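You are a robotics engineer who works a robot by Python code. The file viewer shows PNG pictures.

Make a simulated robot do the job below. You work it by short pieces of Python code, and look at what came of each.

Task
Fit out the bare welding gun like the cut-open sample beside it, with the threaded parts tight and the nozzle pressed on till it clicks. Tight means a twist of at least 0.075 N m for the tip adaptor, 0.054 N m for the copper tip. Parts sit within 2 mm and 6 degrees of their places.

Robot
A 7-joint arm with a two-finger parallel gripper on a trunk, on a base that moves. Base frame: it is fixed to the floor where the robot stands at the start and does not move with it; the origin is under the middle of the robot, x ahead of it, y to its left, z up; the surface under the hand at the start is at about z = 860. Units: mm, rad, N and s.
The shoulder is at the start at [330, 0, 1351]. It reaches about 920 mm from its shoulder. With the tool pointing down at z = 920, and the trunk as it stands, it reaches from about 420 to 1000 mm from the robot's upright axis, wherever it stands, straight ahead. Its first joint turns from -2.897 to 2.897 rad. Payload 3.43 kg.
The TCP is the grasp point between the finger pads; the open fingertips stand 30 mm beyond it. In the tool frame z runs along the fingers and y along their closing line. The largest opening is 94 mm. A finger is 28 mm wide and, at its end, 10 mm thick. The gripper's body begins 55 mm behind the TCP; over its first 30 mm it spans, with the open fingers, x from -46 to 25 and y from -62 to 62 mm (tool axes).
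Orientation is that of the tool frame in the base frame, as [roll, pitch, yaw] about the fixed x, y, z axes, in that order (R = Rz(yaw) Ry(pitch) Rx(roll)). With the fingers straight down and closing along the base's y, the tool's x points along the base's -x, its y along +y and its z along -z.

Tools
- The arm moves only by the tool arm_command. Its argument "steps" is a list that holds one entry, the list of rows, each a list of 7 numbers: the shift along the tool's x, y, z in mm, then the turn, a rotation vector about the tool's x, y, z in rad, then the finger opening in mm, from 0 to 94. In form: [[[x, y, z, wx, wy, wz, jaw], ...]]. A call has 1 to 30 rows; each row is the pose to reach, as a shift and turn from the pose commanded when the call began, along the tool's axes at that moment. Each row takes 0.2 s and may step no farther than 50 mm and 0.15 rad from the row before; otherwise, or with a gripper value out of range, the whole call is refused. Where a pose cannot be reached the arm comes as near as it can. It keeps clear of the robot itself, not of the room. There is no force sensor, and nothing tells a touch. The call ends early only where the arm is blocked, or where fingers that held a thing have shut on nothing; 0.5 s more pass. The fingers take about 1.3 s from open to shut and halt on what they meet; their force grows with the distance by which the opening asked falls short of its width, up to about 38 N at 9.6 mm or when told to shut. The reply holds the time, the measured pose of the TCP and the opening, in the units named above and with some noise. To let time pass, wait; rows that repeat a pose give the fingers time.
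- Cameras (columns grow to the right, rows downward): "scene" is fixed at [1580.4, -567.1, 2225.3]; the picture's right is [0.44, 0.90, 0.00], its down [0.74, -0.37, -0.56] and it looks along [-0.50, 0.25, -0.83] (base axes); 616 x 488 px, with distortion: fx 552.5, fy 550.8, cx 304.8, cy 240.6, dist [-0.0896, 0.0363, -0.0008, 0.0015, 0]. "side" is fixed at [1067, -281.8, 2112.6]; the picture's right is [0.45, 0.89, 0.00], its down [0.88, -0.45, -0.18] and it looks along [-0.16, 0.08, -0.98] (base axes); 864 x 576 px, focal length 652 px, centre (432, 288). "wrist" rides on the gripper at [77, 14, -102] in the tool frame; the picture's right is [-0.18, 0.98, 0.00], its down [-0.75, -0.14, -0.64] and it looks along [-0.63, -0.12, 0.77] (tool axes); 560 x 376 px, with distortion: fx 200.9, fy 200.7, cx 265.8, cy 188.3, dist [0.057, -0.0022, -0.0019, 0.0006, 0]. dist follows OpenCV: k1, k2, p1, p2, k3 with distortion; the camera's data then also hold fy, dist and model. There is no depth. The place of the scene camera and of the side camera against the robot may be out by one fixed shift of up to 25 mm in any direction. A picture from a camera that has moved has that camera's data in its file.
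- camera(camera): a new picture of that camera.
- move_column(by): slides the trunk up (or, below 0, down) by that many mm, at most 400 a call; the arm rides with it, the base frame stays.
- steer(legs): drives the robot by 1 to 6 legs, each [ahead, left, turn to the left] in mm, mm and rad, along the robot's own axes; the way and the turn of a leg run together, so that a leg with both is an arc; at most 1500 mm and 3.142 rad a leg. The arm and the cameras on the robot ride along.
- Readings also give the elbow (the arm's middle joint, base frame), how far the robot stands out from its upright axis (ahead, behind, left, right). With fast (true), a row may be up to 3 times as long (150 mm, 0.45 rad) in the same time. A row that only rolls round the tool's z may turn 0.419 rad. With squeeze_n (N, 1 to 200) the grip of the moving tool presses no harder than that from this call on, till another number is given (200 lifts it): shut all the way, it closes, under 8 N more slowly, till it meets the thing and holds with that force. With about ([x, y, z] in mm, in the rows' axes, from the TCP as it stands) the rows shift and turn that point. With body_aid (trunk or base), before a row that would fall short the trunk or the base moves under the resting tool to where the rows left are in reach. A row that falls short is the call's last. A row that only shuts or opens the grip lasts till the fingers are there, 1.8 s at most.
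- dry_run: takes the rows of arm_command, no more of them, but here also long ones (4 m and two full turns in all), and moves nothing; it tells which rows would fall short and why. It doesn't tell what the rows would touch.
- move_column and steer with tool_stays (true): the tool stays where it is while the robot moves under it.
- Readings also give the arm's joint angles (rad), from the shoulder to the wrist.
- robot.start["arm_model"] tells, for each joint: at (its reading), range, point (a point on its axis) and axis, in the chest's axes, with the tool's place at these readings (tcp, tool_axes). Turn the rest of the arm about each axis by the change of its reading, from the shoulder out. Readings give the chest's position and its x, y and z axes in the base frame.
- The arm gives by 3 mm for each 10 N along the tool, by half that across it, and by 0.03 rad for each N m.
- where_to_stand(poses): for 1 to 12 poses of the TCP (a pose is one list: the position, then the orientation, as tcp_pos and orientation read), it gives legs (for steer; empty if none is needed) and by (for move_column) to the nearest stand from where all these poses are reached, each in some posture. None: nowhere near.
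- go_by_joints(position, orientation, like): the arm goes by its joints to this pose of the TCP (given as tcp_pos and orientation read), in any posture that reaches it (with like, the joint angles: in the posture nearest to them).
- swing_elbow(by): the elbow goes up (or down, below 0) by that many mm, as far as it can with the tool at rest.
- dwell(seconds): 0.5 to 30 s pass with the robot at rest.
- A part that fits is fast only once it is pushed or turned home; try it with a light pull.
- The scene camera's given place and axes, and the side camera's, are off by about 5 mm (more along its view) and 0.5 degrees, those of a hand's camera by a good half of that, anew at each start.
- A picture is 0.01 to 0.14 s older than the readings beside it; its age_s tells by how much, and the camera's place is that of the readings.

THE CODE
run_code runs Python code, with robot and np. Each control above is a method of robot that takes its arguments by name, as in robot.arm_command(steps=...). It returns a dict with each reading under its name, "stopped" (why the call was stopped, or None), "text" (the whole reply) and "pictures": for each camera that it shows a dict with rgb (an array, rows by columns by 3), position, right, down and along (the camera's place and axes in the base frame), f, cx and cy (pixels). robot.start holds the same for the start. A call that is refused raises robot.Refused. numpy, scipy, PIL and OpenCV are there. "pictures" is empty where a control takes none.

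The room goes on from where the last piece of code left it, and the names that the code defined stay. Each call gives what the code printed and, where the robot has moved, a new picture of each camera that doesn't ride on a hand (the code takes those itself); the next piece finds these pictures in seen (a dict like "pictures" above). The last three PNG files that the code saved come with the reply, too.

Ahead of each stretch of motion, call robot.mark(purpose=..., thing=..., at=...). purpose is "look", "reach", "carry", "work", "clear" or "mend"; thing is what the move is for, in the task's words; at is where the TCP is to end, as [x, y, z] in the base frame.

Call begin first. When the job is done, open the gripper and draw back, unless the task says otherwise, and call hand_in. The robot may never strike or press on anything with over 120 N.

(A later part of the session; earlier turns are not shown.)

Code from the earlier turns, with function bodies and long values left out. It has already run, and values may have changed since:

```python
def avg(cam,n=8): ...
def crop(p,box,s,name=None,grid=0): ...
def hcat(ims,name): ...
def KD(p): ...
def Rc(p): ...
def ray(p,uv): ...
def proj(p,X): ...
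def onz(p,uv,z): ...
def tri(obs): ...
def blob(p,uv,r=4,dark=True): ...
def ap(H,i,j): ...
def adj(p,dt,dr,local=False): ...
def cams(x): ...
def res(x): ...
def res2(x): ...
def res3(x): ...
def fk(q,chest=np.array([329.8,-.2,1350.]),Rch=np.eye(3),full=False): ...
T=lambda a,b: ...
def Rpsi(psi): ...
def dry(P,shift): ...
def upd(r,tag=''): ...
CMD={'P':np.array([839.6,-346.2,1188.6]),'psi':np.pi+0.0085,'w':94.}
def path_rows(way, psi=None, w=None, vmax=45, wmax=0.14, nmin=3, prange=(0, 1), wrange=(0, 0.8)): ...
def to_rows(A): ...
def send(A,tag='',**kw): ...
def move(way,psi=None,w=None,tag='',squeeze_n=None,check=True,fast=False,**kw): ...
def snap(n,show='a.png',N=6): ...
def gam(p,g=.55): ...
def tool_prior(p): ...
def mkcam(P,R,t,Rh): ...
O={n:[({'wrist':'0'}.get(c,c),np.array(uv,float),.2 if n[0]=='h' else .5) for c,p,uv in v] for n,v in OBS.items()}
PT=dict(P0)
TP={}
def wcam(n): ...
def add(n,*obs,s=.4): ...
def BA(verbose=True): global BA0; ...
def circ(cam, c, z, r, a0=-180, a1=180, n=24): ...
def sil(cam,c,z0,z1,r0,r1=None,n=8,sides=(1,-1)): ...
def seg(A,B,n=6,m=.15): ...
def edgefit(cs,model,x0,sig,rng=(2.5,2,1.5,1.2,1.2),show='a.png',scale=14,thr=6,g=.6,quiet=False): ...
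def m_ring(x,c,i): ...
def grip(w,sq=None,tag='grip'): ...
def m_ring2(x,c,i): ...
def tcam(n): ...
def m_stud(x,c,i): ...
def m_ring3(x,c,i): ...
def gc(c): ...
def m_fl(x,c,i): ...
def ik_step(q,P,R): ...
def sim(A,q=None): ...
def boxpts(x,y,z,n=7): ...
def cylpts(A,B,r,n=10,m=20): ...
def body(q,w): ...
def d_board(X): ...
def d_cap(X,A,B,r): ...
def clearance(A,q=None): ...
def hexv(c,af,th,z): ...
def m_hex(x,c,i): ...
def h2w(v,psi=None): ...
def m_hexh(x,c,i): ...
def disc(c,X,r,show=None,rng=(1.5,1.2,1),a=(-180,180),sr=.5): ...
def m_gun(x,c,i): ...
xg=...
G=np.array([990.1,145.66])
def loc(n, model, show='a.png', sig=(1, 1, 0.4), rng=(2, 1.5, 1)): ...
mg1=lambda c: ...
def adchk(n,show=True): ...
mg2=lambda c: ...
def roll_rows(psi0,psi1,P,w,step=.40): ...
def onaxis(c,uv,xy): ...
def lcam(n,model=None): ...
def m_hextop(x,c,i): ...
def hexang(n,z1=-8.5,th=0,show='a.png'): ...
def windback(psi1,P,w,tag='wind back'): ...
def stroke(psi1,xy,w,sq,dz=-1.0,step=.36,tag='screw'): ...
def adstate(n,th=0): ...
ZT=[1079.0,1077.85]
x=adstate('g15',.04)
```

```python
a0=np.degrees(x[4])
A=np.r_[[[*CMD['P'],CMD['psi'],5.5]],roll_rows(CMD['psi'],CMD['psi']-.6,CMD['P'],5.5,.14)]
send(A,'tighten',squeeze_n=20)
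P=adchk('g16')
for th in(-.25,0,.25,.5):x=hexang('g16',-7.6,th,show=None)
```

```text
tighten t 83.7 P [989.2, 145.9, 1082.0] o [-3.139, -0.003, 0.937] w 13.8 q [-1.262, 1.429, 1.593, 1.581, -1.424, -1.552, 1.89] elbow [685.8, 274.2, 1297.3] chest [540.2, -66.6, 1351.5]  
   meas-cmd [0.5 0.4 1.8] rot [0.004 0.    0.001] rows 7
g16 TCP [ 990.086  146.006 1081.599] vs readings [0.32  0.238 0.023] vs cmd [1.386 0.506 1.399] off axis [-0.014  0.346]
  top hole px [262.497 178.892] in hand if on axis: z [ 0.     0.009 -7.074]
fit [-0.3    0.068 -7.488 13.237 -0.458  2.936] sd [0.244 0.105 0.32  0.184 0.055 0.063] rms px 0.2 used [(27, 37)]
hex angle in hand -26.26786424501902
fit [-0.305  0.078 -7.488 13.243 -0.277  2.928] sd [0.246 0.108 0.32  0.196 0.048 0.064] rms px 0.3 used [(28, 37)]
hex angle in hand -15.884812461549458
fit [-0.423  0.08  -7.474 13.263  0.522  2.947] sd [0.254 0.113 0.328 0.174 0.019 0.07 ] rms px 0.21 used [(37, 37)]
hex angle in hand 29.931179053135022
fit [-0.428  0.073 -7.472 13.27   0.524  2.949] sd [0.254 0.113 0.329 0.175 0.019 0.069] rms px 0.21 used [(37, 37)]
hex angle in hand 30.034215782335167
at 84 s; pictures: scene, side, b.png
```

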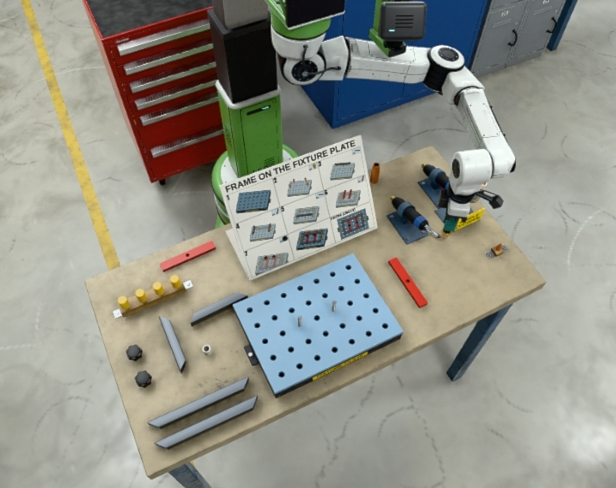

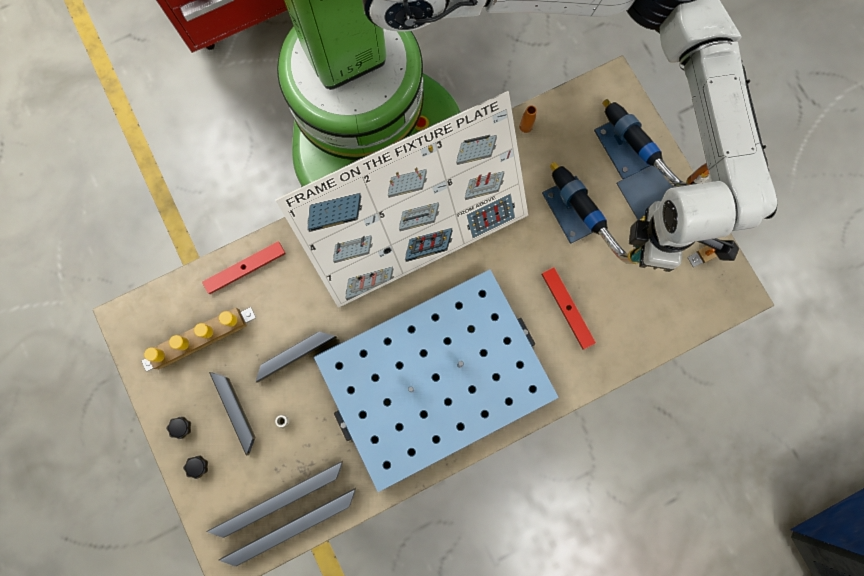

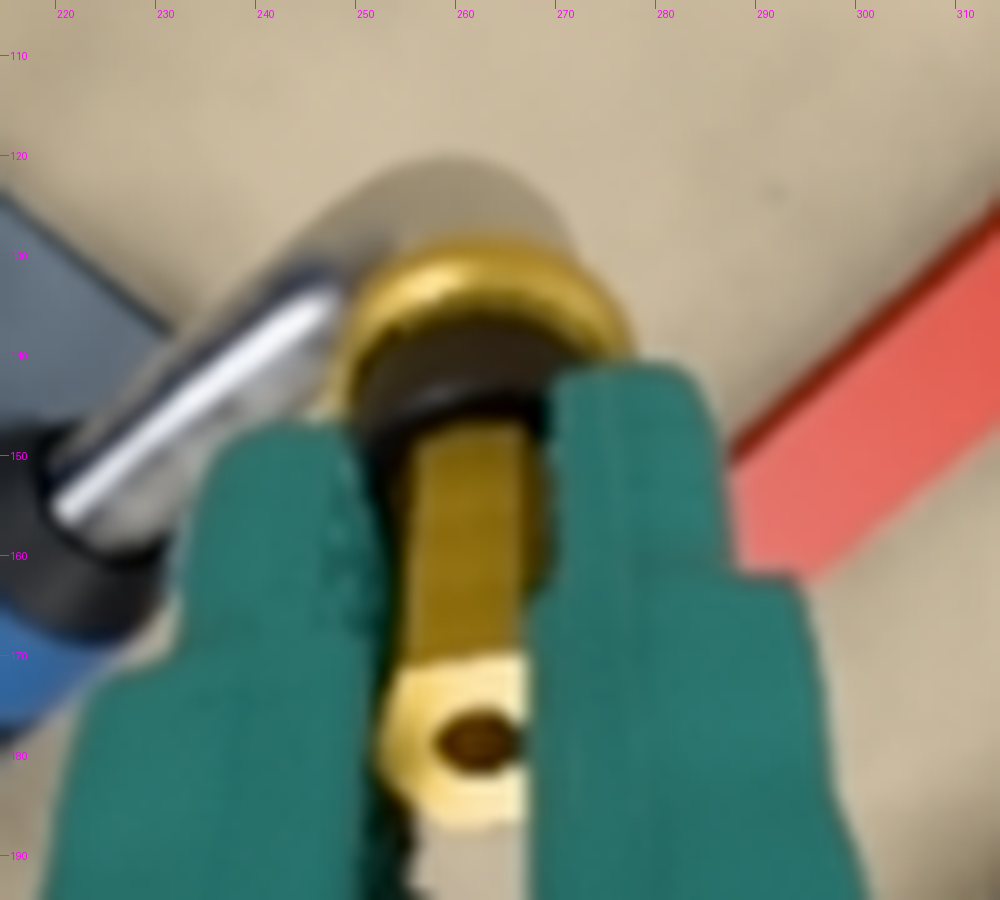

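```python
send(roll_rows(CMD['psi'],CMD['psi']-.38,CMD['P'],5.5,.14),'tighten 2')
P=adchk('g17')
for th in(-.45,-.2,.6,.9):x=hexang('g17',-7.6,th,show='a.png' if th==-.2 else None)
```

```text
tighten 2 t 84.9 P [989.5, 146.2, 1081.9] o [3.141, -0.002, 0.556] w 13.4 q [-1.262, 1.454, 1.613, 1.581, -1.45, -1.527, 2.269] elbow [685.8, 272.9, 1304.7] chest [540.2, -66.2, 1348.7]  
   meas-cmd [0.8 0.7 1.7] rot [ 0.001 -0.002 -0.   ] rows 4
g17 TCP [ 990.53   146.626 1081.402] vs readings [0.283 0.92  0.139] vs cmd [1.83  1.126 1.202] off axis [0.43  0.966]
  top hole px [262.712 179.627] in hand if on axis: z [ 0.    -0.143 -6.23 ]
fit [-0.924  0.144 -7.414 13.693 -0.51   2.986] sd [0.289 0.117 0.375 0.241 0.027 0.061] rms px 0.41 used [(29, 37)]
hex angle in hand -29.196928390021537
fit [-0.913  0.106 -7.48  13.121 -0.153  3.004] sd [0.249 0.096 0.326 0.111 0.02  0.057] rms px 0.14 used [(34, 37)]
hex angle in hand -8.785430195732674
fit [-0.959  0.12  -7.519 13.078  0.947  3.001] sd [0.243 0.091 0.309 0.095 0.034 0.057] rms px 0.24 used [(33, 37)]
hex angle in hand 54.233376319486474
fit [-0.953  0.118 -7.524 13.074  0.949  3.   ] sd [0.242 0.09  0.307 0.093 0.034 0.056] rms px 0.24 used [(34, 37)]
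hex angle in hand 54.346363507869626
at 85 s; pictures: scene, side, b.png, a.png
```

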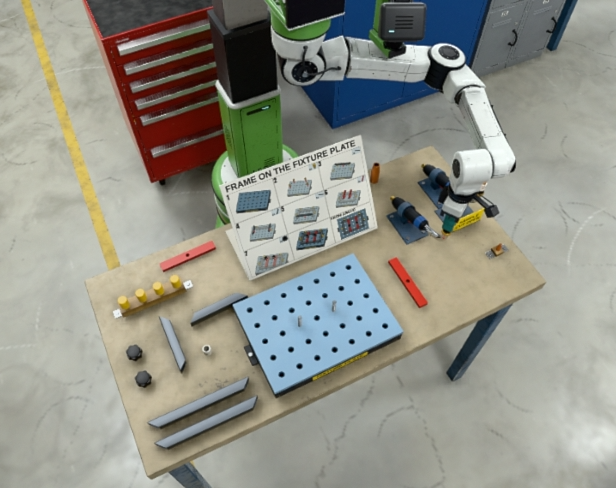

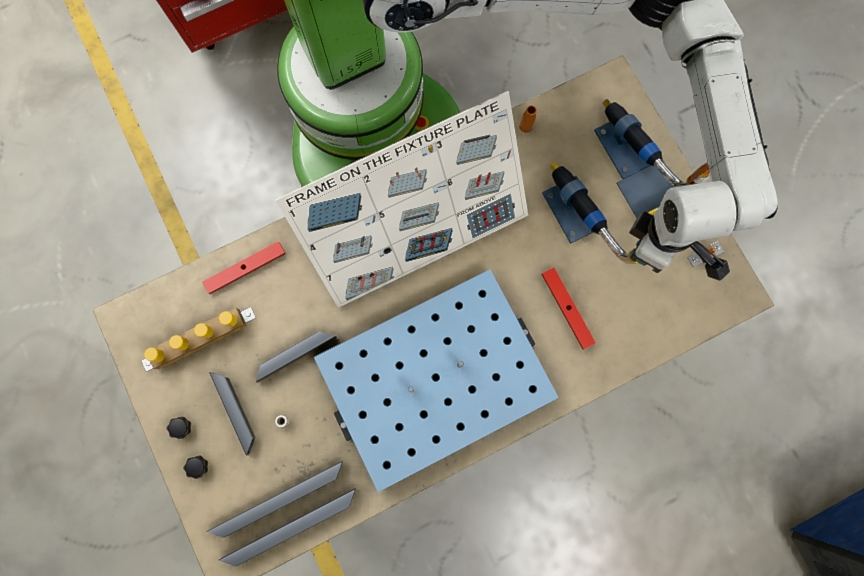

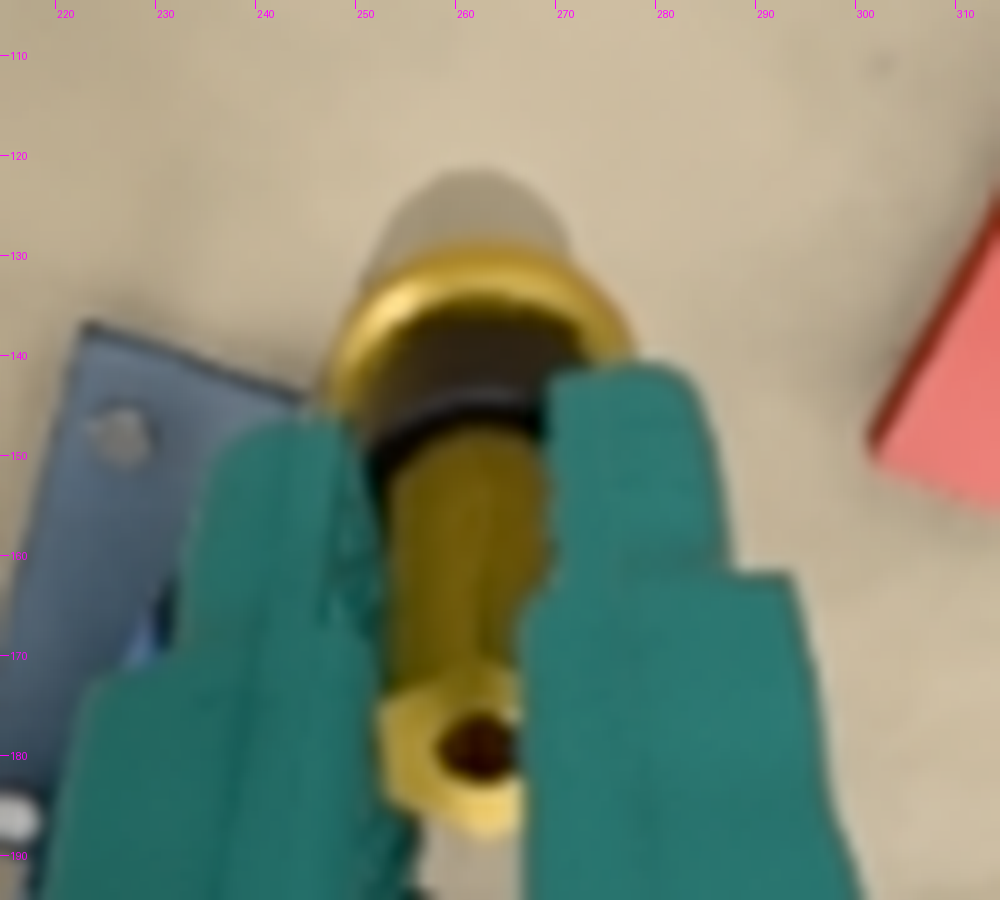

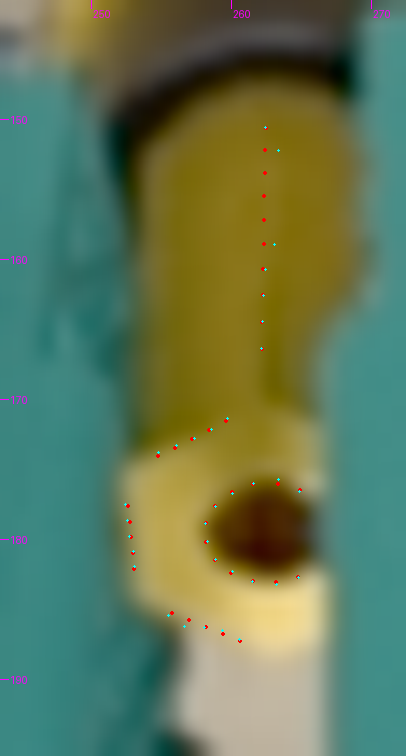

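```python
robot.mark(purpose='clear',thing='tip adaptor',at=[989,145,1120])
grip(40,7,'release')
robot.mark(purpose='reach',thing='white gas diffuser for the welding gun',at=[954,-548,895])
way=[[*CMD['P'][:2],1120],[*CMD['P'][:2],1140],[950,-100,1130],[953,-548,1060],[953,-548,950]]
A=path_rows(way,psi=2.7,prange=(.15,1));clearance(A)
move(way,psi=2.7,prange=(.15,1),tag='over white')
p=snap('w1','b.png');crop(gam(p,1),(215,105,315,195),10,'a.png',grid=10);print(tool_prior(p)[0])
```

```text
release t 85.8 P [989.3, 145.5, 1080.1] o [-3.142, -0.004, 0.552] w 40.1 q [-1.264, 1.452, 1.614, 1.585, -1.449, -1.527, 2.269] elbow [684.4, 278.4, 1302.8] chest [540.0, -66.3, 1348.9]  
   meas-cmd [ 0.6  0.  -0.1] rot [ 0.002 -0.004 -0.004] rows 1
26 rows; end q [ 0.43   1.236  1.493  0.703 -1.293 -1.366 -0.7  ] elbow [ 845.828 -245.123 1231.864] qmin [-1.265  1.236  1.493  0.703 -1.525 -1.61  -0.7  ] qmax [ 0.43   1.522  1.613  1.891 -1.293 -1.366  2.268]
[(('stud', 'fing'), (0.1, 0))]
over white t 91.5 P [954.3, -548.8, 951.0] o [-3.139, 0.0, 2.699] w 40.1 q [0.436, 1.168, 1.285, 0.716, -1.1, -1.442, -0.674] elbow [839.7, -239.6, 1213.7] chest [540.3, -67.6, 1351.0]  
   meas-cmd [ 1.3 -0.8  1. ] rot [-0.002  0.001 -0.001] rows 26
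[ 953.879 -549.15   951.522]
at 91 s; pictures: scene, side, b.png, a.png
```

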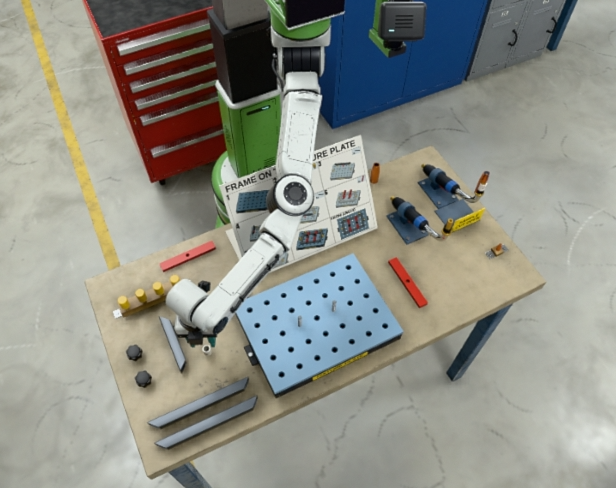

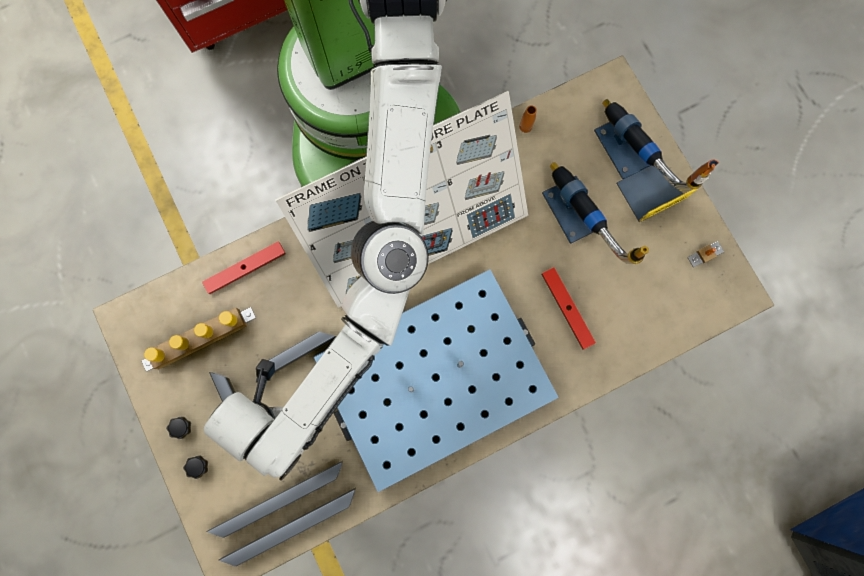

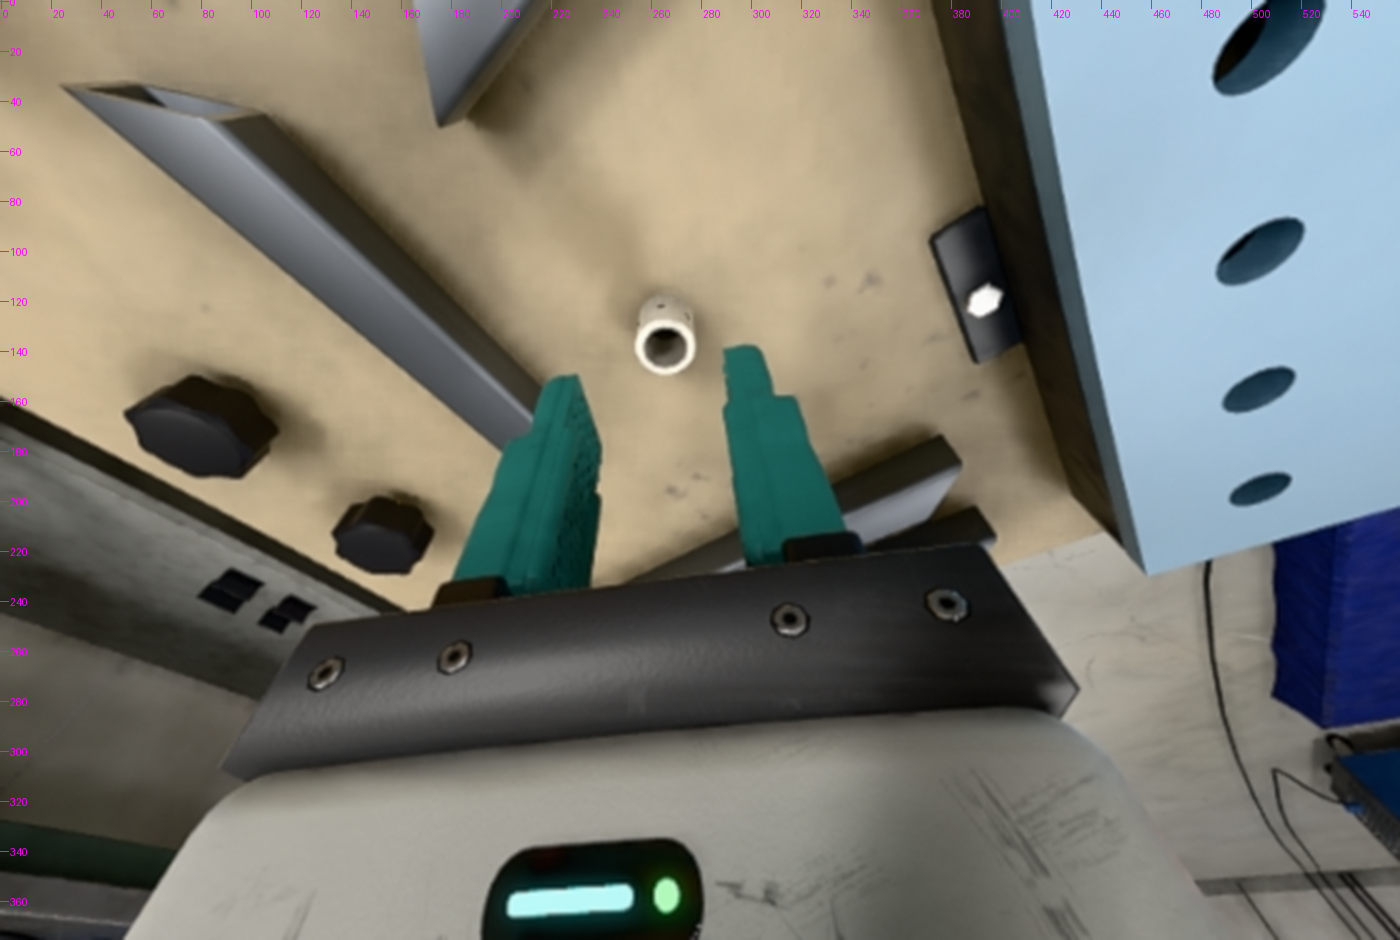

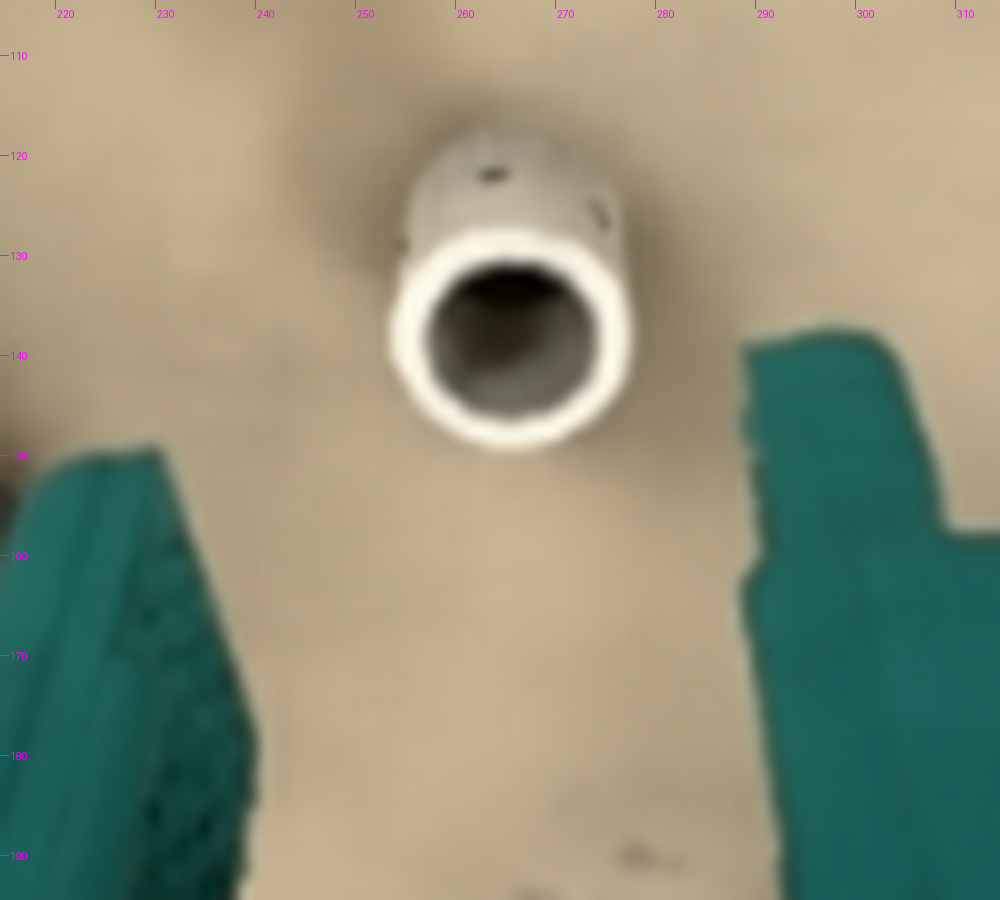

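```python
c=wcam('w1');u,x=disc(c,onz(c,(265.6,138.5),884),7.7);print(u,x)
add('white',('w1',u),s=.2)
for n,uv in dict(h04=(1260,489),h03=(1259,389)).items(): print(proj(c,PT[n]),np.array(uv)/2.5-.5);O[n].append(('w1',np.array(uv)/2.5-.5,.7))
BA(False);print(PT['white'],TP['w1'][0]-CMD['P']);c=wcam('w1')
def m_wh(x,c,i):
    cx,cy,z0,h,ro,ri=x
    return np.concatenate([circ(c,x,z0+h,ro),circ(c,x,z0+h,ri),circ(c,x,z0,ro,-70,70,14)])
xw=edgefit([c],m_wh,[*PT['white'][:2],860,PT['white'][2]-860,10.8,7.8],[2,2,.3,.5,1,1],rng=(1.5,1.2,1),thr=3)
def oncyl(c,uv,xy,r):
    o,d=ray(c,uv);e=o[:2]-xy[:2];a=d[:2]@d[:2];b=e@d[:2];t=(-b-np.sqrt(b*b-a*(e@e-r*r)))/a;return o+t*d
print('hole here',oncyl(c,(263.8,122),xw,10.7)[2]-xw[2],'sample',oncyl(wcam('g10'),(107.2,225.9),PT['samp'],10.7)[2],oncyl(wcam('g10'),(113,216),PT['samp'],10.7)[2],oncyl(wcam('g10'),(98,235.3),PT['samp'],10.7)[2])
```

```text
[265.73  138.857] [ 955.851 -547.987  884.       7.671]
[502.69  194.315] [503.5 195.1]
[502.321 154.49 ] [503.1 155.1]
cost 51.63792731897828 {'pri': 0.65, 'pose': 0.54, '0': 0.37, 'a': 0.39, 'ad1': 0.23, 'g1': 0.5, 'g10': 0.38, 'g2': 0.2, 'g3': 0.52, 'g4': 0.24, 'g5': 0.45, 'g6': 0.81, 'ring1': 0.29, 'ring2': 0.24, 'ring3': 0.4, 'w1': 0.17, 'side': 0.35, 'scene': 0.34, 'fing': 0.94, 'pl': 0.12}
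he t [ 79.257  16.738 -99.693] sd [0.172 0.638 0.852] rot [-0.451  2.153  3.18 ] [0.884 0.838 0.814] finger [-0.303  0.89  -0.222]
[ 955.411 -547.852  884.142] [ 0.656 -1.155  1.231]
fit [ 955.861 -548.156  859.984   22.961   10.62     7.696] sd [0.186 0.153 0.3   0.424 0.078 0.058] rms px 0.16 used [(56, 62)]
hole here 11.171967596006084 sample 1055.561523946978 1043.3714509148135 1066.7875794265422
at 91 s; pictures: a.png
```

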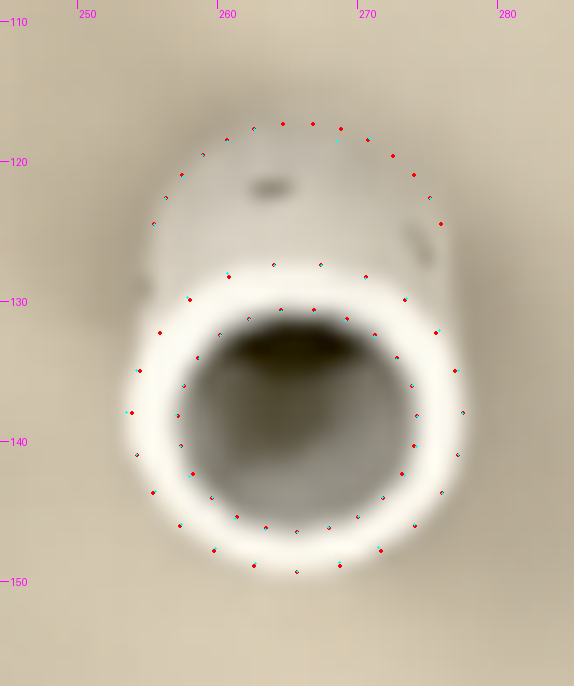

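```python
move([[954.7,-546.9,925],[954.7,-546.9,894.2]],w=33,wrange=(0,.01),vmax=20,tag='at white')
p=snap('w2',None);Pz=tool_prior(p)[0];print(Pz)
xh=edgefit([tcam('w2')],m_wh,[0,0,860-Pz[2],24,10.55,7.7],[3,3,.3,.1,.3,.3],rng=(2,1.5,1.2,1),thr=3)
```

```text
at white t 92.7 P [953.7, -545.6, 895.6] o [-3.139, -0.002, 2.698] w 33.0 q [0.506, 1.107, 1.253, 0.543, -1.07, -1.332, -0.583] elbow [818.5, -258.8, 1198.2] chest [540.3, -67.6, 1351.0]  
   meas-cmd [-1.   1.3  1.4] rot [-0.001  0.003 -0.002] rows 4
[ 954.128 -545.251  895.06 ]
fit [ -2.101   0.859 -35.218  23.708  10.474   7.77 ] sd [0.259 0.075 0.356 0.219 0.071 0.054] rms px 0.25 used [(58, 62)]
at 93 s; pictures: scene, side, a.png
```

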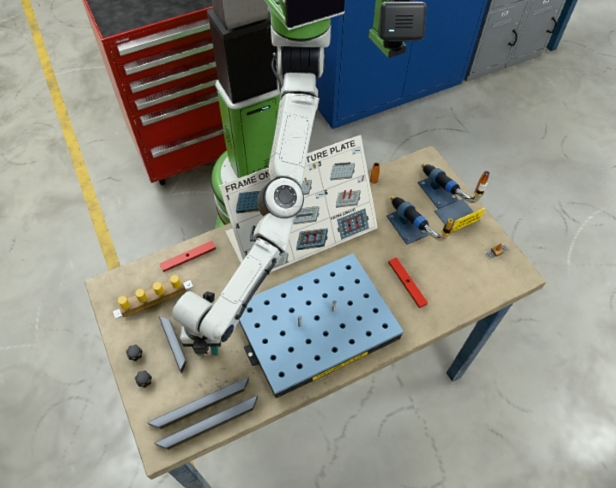

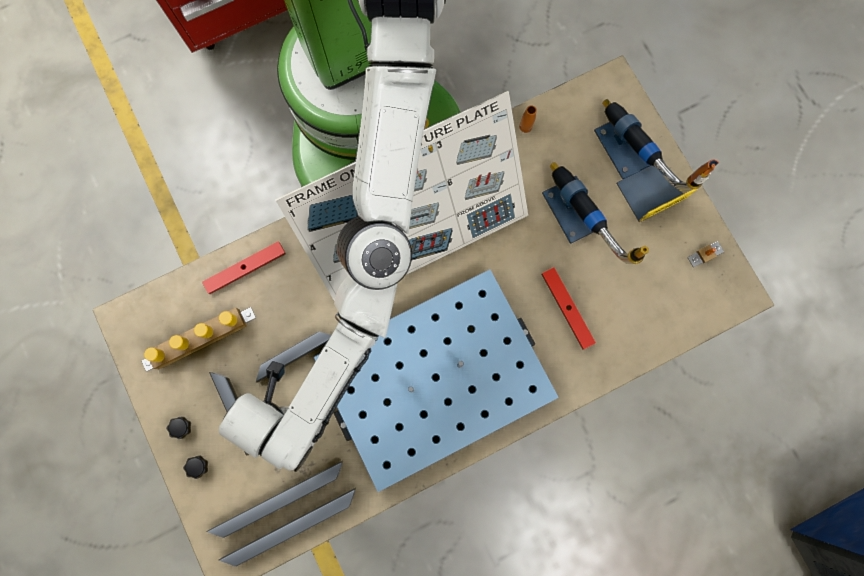

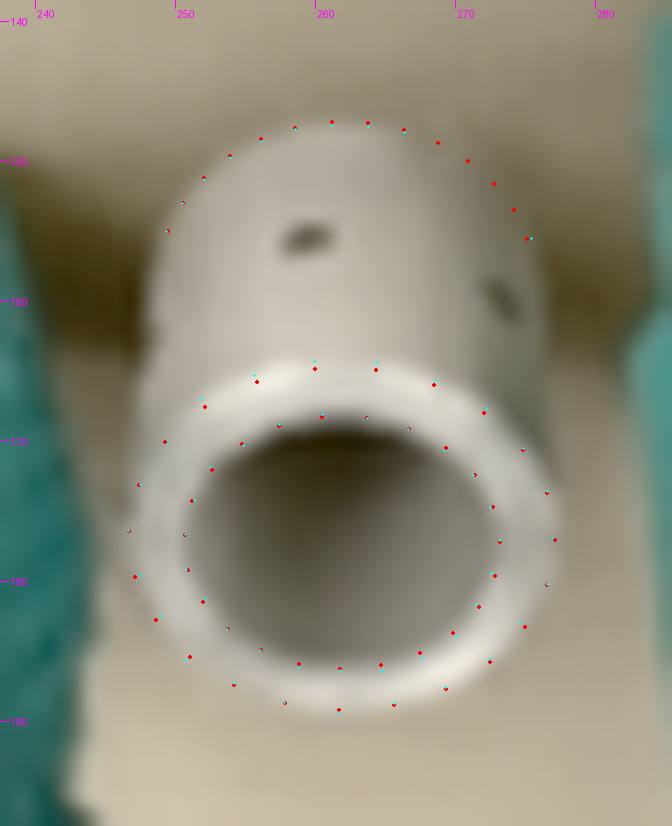

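```python
P=CMD['P']+h2w([-2.0,.8])
send(np.array([[*P,CMD['psi'],29],[*P,CMD['psi'],17.5]]),'grip white',squeeze_n=7)
p=snap('w3',None);crop(gam(p,.8),(215,120,315,210),9,'b.png',grid=10);Pz=tool_prior(p)[0];print(Pz)
def m_whh(x,c,i):
    cx,cy,z0,h,ro,ri,tx,ty=x;top=[cx+tx,cy+ty]
    return np.concatenate([circ(c,top,z0+h,ro,145,215,8),circ(c,top,z0+h,ri,-50,220),circ(c,x,z0,ro,-55,65,16)])
xh=edgefit([tcam('w3')],m_whh,[0,0,860-Pz[2],23.9,10.5,7.77,0,0],[3,3,.3,.1,.1,.1,1,.3],rng=(2,1.5,1.2,1),thr=3)
```

```text
grip white t 94.1 P [956.3, -548.1, 895.2] o [-3.138, -0.005, 2.699] w 20.5 q [0.52, 1.114, 1.244, 0.513, -1.073, -1.326, -0.569] elbow [818.2, -264.8, 1195.5] chest [540.3, -67.6, 1351.0]  
   meas-cmd [0.134 0.378 1.   ] rot [-0.001  0.006 -0.001] rows 2
[ 956.116 -548.123  894.805]
fit [  0.084   0.002 -34.846  23.891  10.519   7.651   0.302  -0.142] sd [0.199 0.111 0.299 0.1   0.087 0.056 0.168 0.128] rms px 0.17 used [(45, 48)]
at 94 s; pictures: scene, side, b.png, a.png
```

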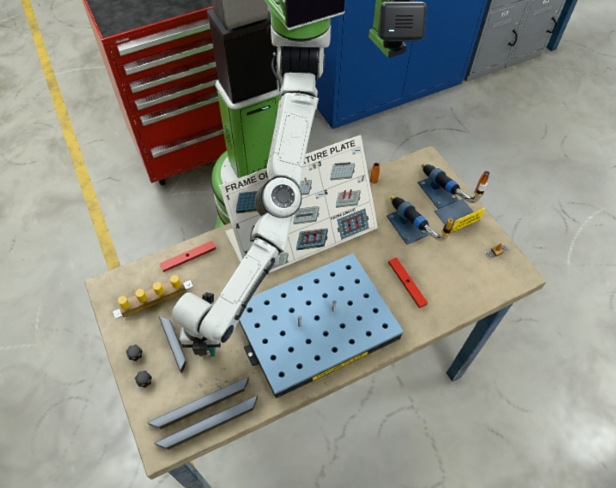

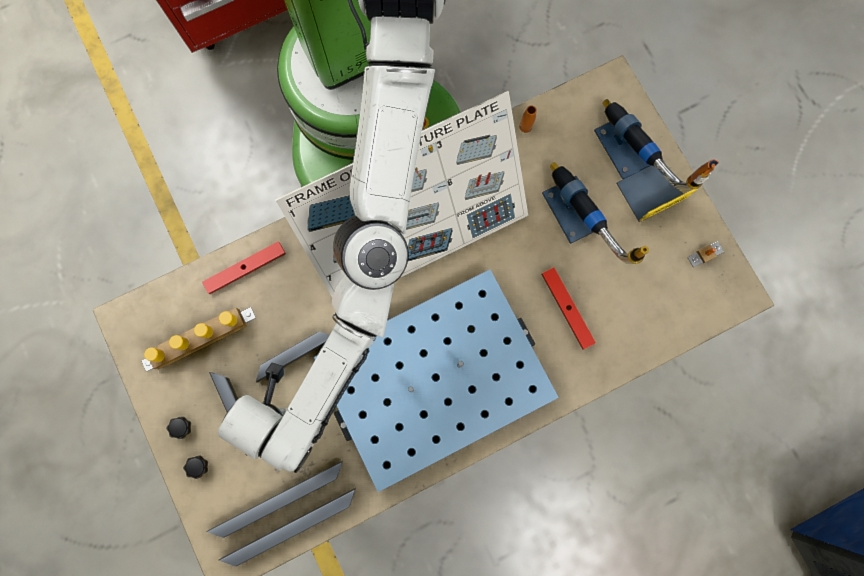

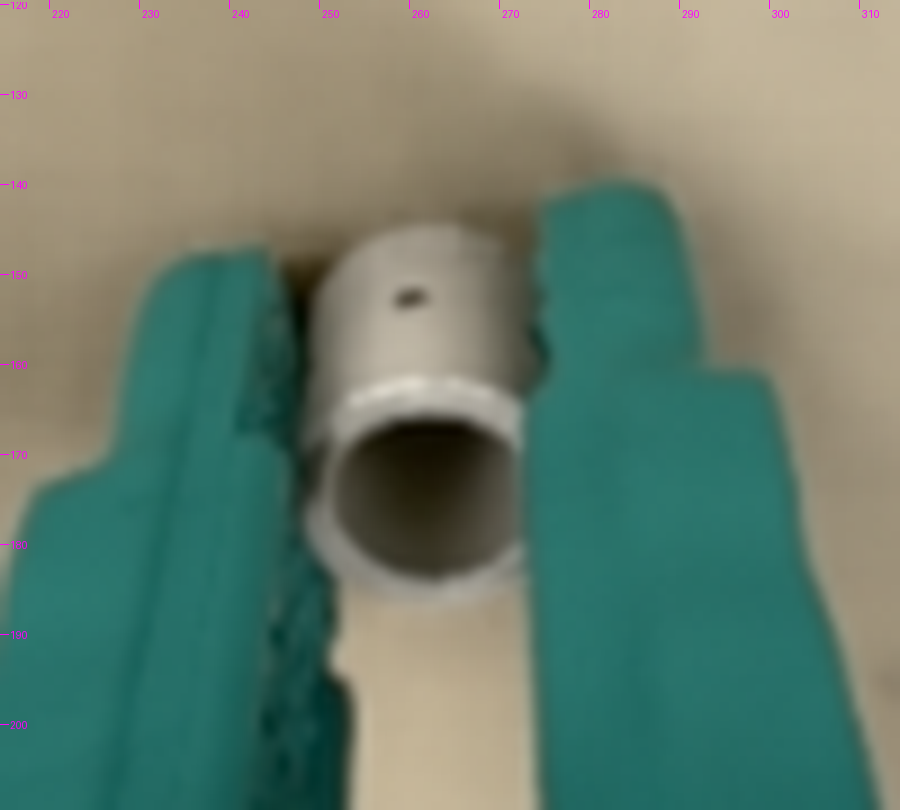

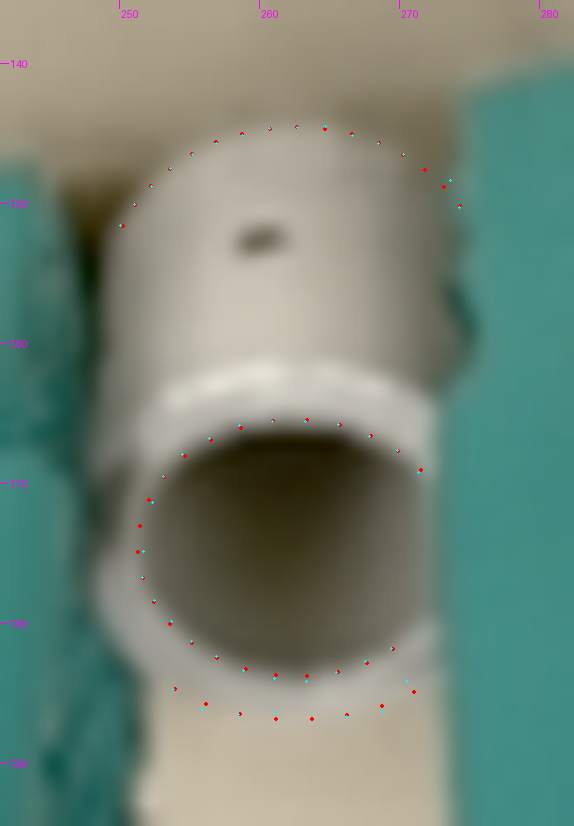

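```python
robot.mark(purpose='carry',thing='white gas diffuser for the welding gun',at=[990,145.6,1078])
way=[[*CMD['P'][:2],1000],[945,-470,1100],[965,-50,1155],[988.8,145.3,1160],[988.8,145.3,1136]]
A=path_rows(way,psi=4.5,prange=(.1,.95));clearance(A)
move(way,psi=4.5,prange=(.1,.95),tag='white over gun')
p=snap('g18',None);crop(gam(p,.8),(215,95,315,195),10,'b.png',grid=10);print(tool_prior(p)[0])
xh=edgefit([tcam('g18')],m_whh,xh,[3,3,.1,.1,.1,.1,1,.3],rng=(2,1.5,1.2,1),thr=3,show=None)
P=loc('g18',lambda c:np.concatenate([circ(c,xg,xg[2],xg[3],-75,75,20),circ(c,G,1073.8,3.0,n=16)]))
```

```text
27 rows; end q [-1.183  1.141  1.095  1.62  -1.116 -2.023 -1.575] elbow [ 699.457  240.742 1212.065] qmin [-1.183  1.115  1.081  0.522 -1.231 -2.08  -1.659] qmax [ 0.519  1.23   1.267  1.88  -1.07  -1.329 -0.579]
[]
white over gun t 99.8 P [989.9, 145.0, 1135.8] o [3.139, 0.004, -1.786] w 20.4 q [-1.248, 1.395, 1.4, 1.595, -1.393, -1.745, -1.665] elbow [690.0, 270.3, 1289.9] chest [540.3, -67.3, 1350.7]  
   meas-cmd [ 1.1 -0.3 -0.2] rot [ 0.004  0.002 -0.003] rows 27
[ 990.056  145.165 1135.656]
fit [  0.144  -0.062 -34.847  23.89   10.373   7.906   0.017  -0.342] sd [0.167 0.1   0.1   0.1   0.113 0.08  0.22  0.131] rms px 0.27 used [(45, 48)]
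g18 TCP [ 990.859  144.815 1136.984] vs readings [ 0.803 -0.35   1.329] vs cmd [ 2.059 -0.485  0.984] off axis [ 0.759 -0.845]
at 100 s; pictures: scene, side, b.png, a.png
```

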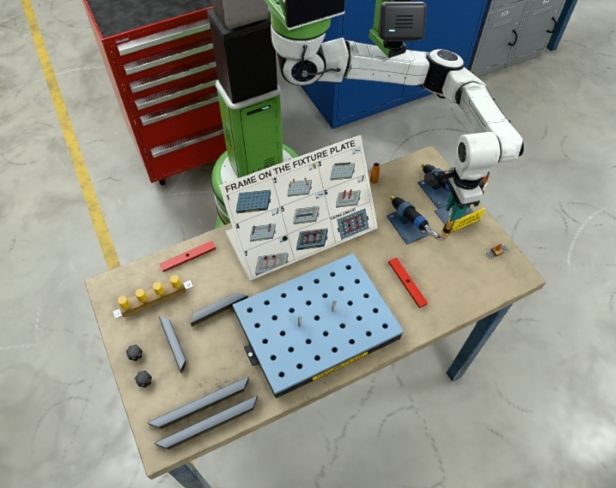

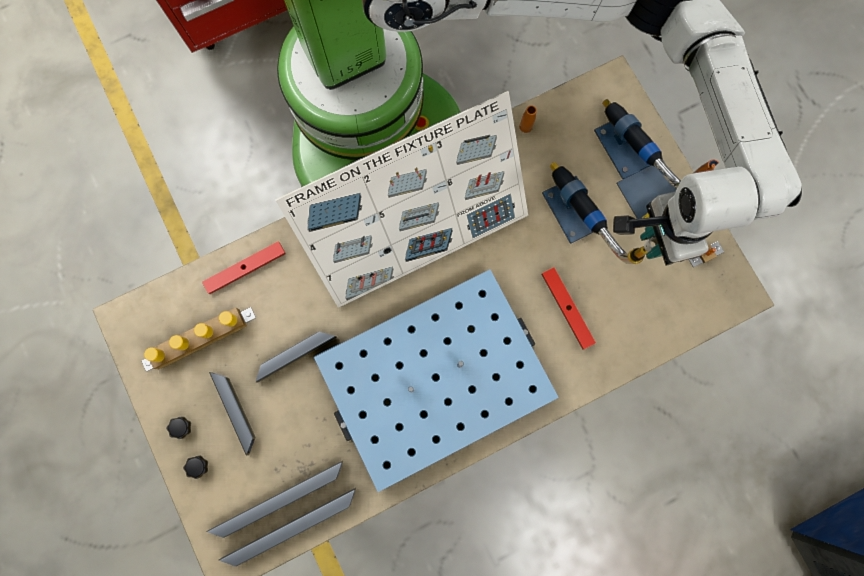

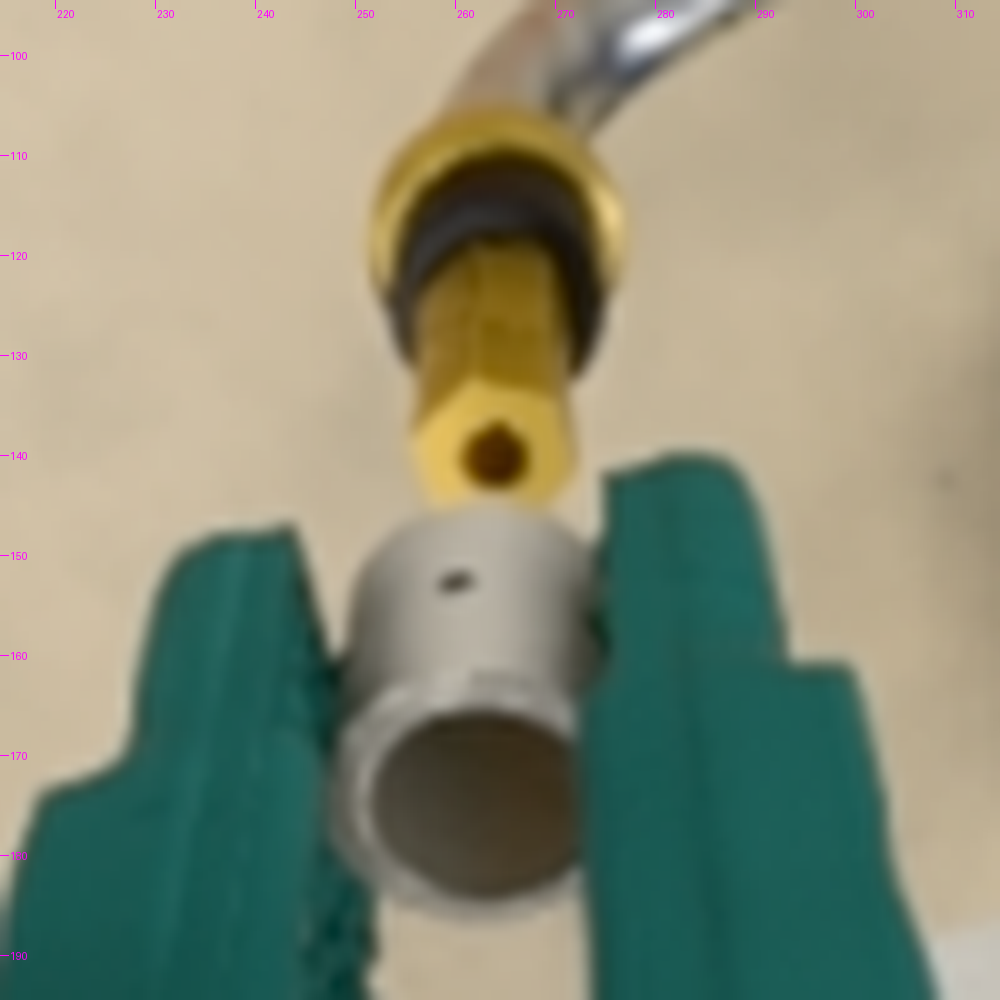

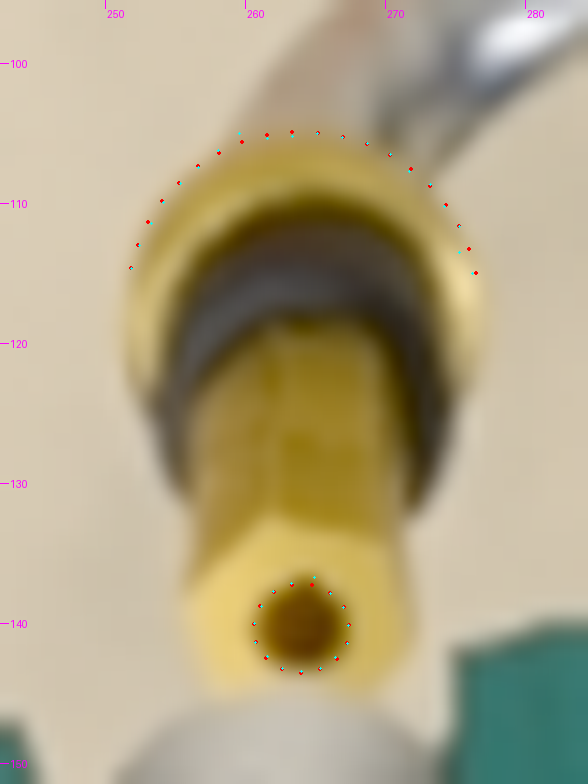

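```python
xy=CMD['P'][:2]+[-.65,.7]
move([[*xy,1124],[*xy,1110.5]],vmax=10,tag='white just above')
p=snap('g19',None);crop(gam(p,.8),(215,95,315,195),10,'b.png',grid=10)
mg3=lambda c:circ(c,xg,xg[2],xg[3],-78,78,26)
P=loc('g19',mg3)
```

```text
white just above t 100.9 P [989.5, 146.4, 1111.6] o [3.139, 0.004, -1.786] w 20.4 q [-1.258, 1.354, 1.426, 1.595, -1.353, -1.719, -1.655] elbow [686.3, 268.0, 1278.8] chest [540.2, -67.2, 1350.7]  
   meas-cmd [1.35 0.4  1.1 ] rot [ 0.004  0.002 -0.003] rows 4
g19 TCP [ 989.625  146.569 1110.977] vs readings [ 0.255 -0.438 -0.027] vs cmd [1.475 0.569 0.477] off axis [-0.475  0.909]
at 101 s; pictures: scene, side, b.png, a.png
```

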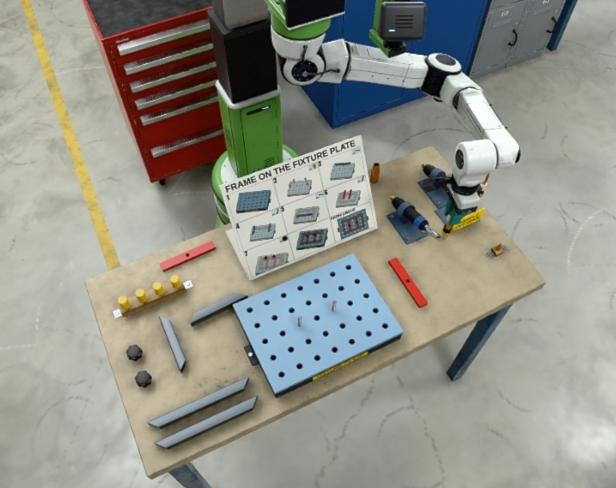

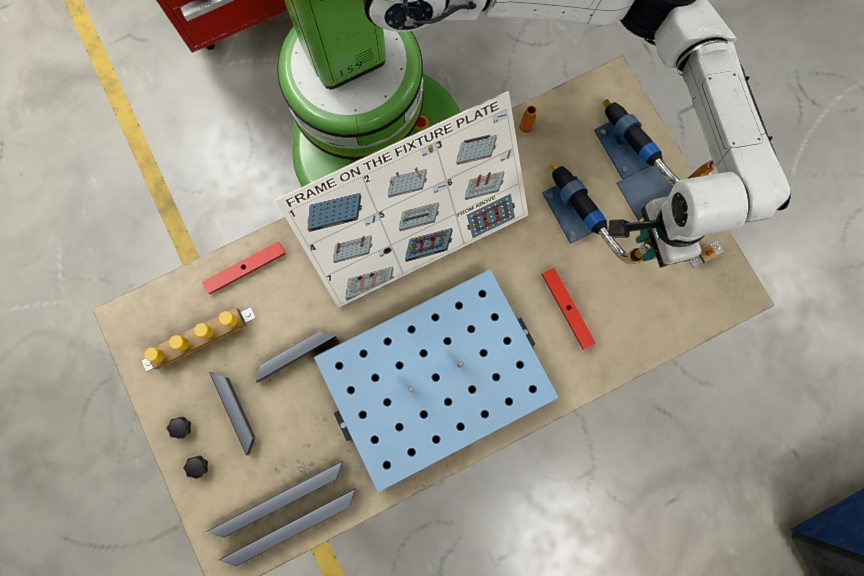

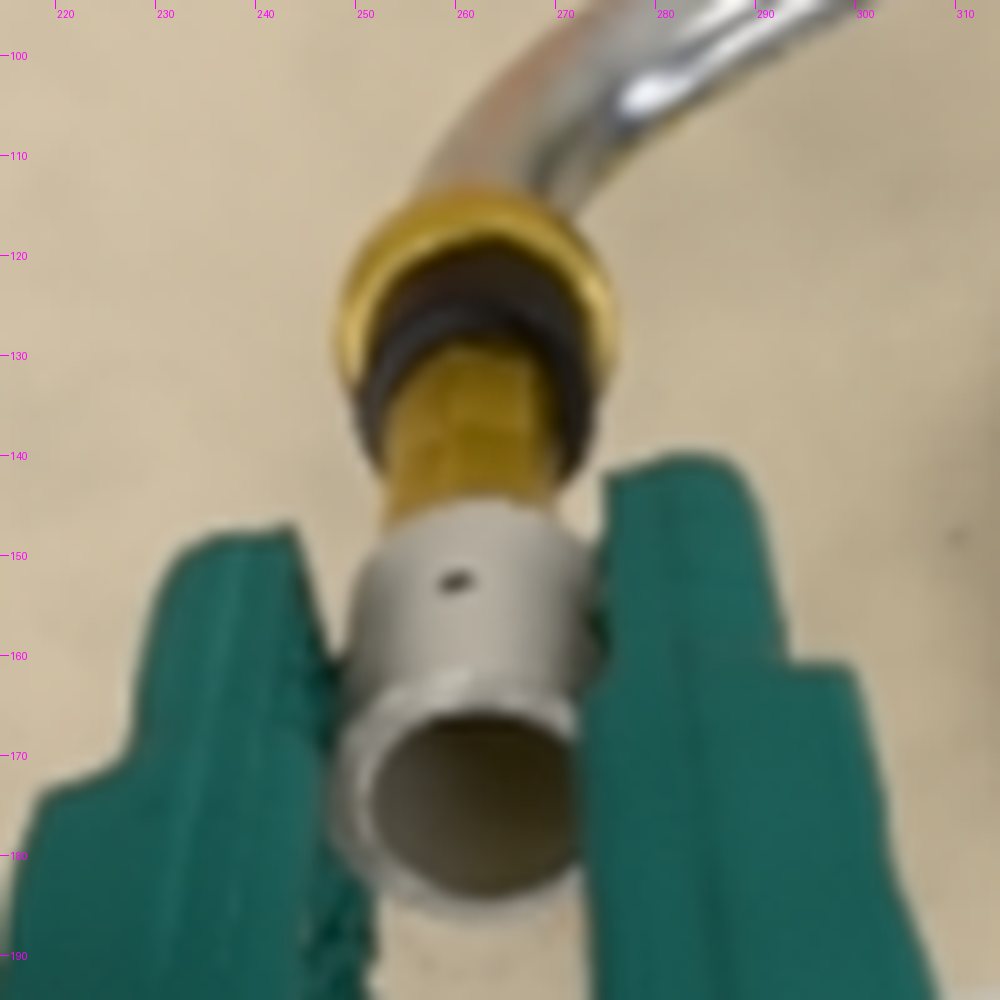

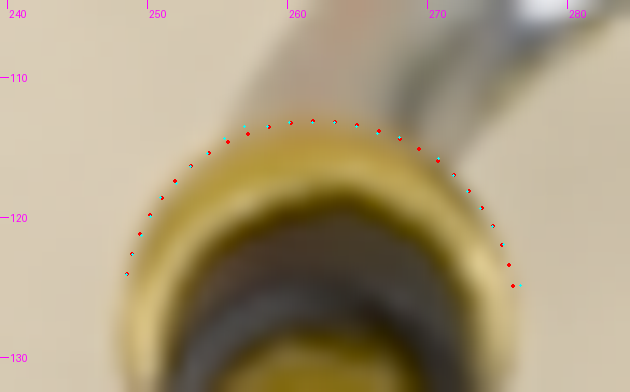

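```python
xy=CMD['P'][:2]+[.6,-.75]
send(np.array([[*xy,z,CMD['psi'],CMD['w']] for z in (1110.2,1109.2,1107.8,1106.2,1104.5)]),'white start')
p=snap('g20',None);crop(gam(p,.8),(215,95,315,195),10,'b.png',grid=10)
P=loc('g20',mg3,None)
xh2=edgefit([tcam('g20')],m_whh,xh,[3,3,.1,.1,.1,.1,1,.3],rng=(2,1.5,1.2,1),thr=3,show=None)
```

```text
white start t 102.2 P [990.3, 145.2, 1103.4] o [3.139, 0.004, -1.786] w 20.4 q [-1.255, 1.344, 1.433, 1.593, -1.342, -1.712, -1.655] elbow [687.0, 267.0, 1273.8] chest [540.3, -67.3, 1350.7]  
   meas-cmd [ 1.55 -0.05 -1.1 ] rot [ 0.004  0.002 -0.003] rows 5
g20 TCP [ 990.546  145.094 1103.783] vs readings [0.713 0.01  0.155] vs cmd [ 1.796 -0.156 -0.717] off axis [ 0.446 -0.566]
fit [  0.323  -0.095 -34.848  23.893  10.339   7.933  -0.232  -0.314] sd [0.141 0.119 0.1   0.099 0.089 0.056 0.174 0.137] rms px 0.25 used [(44, 48)]
at 102 s; pictures: scene, side, b.png
```

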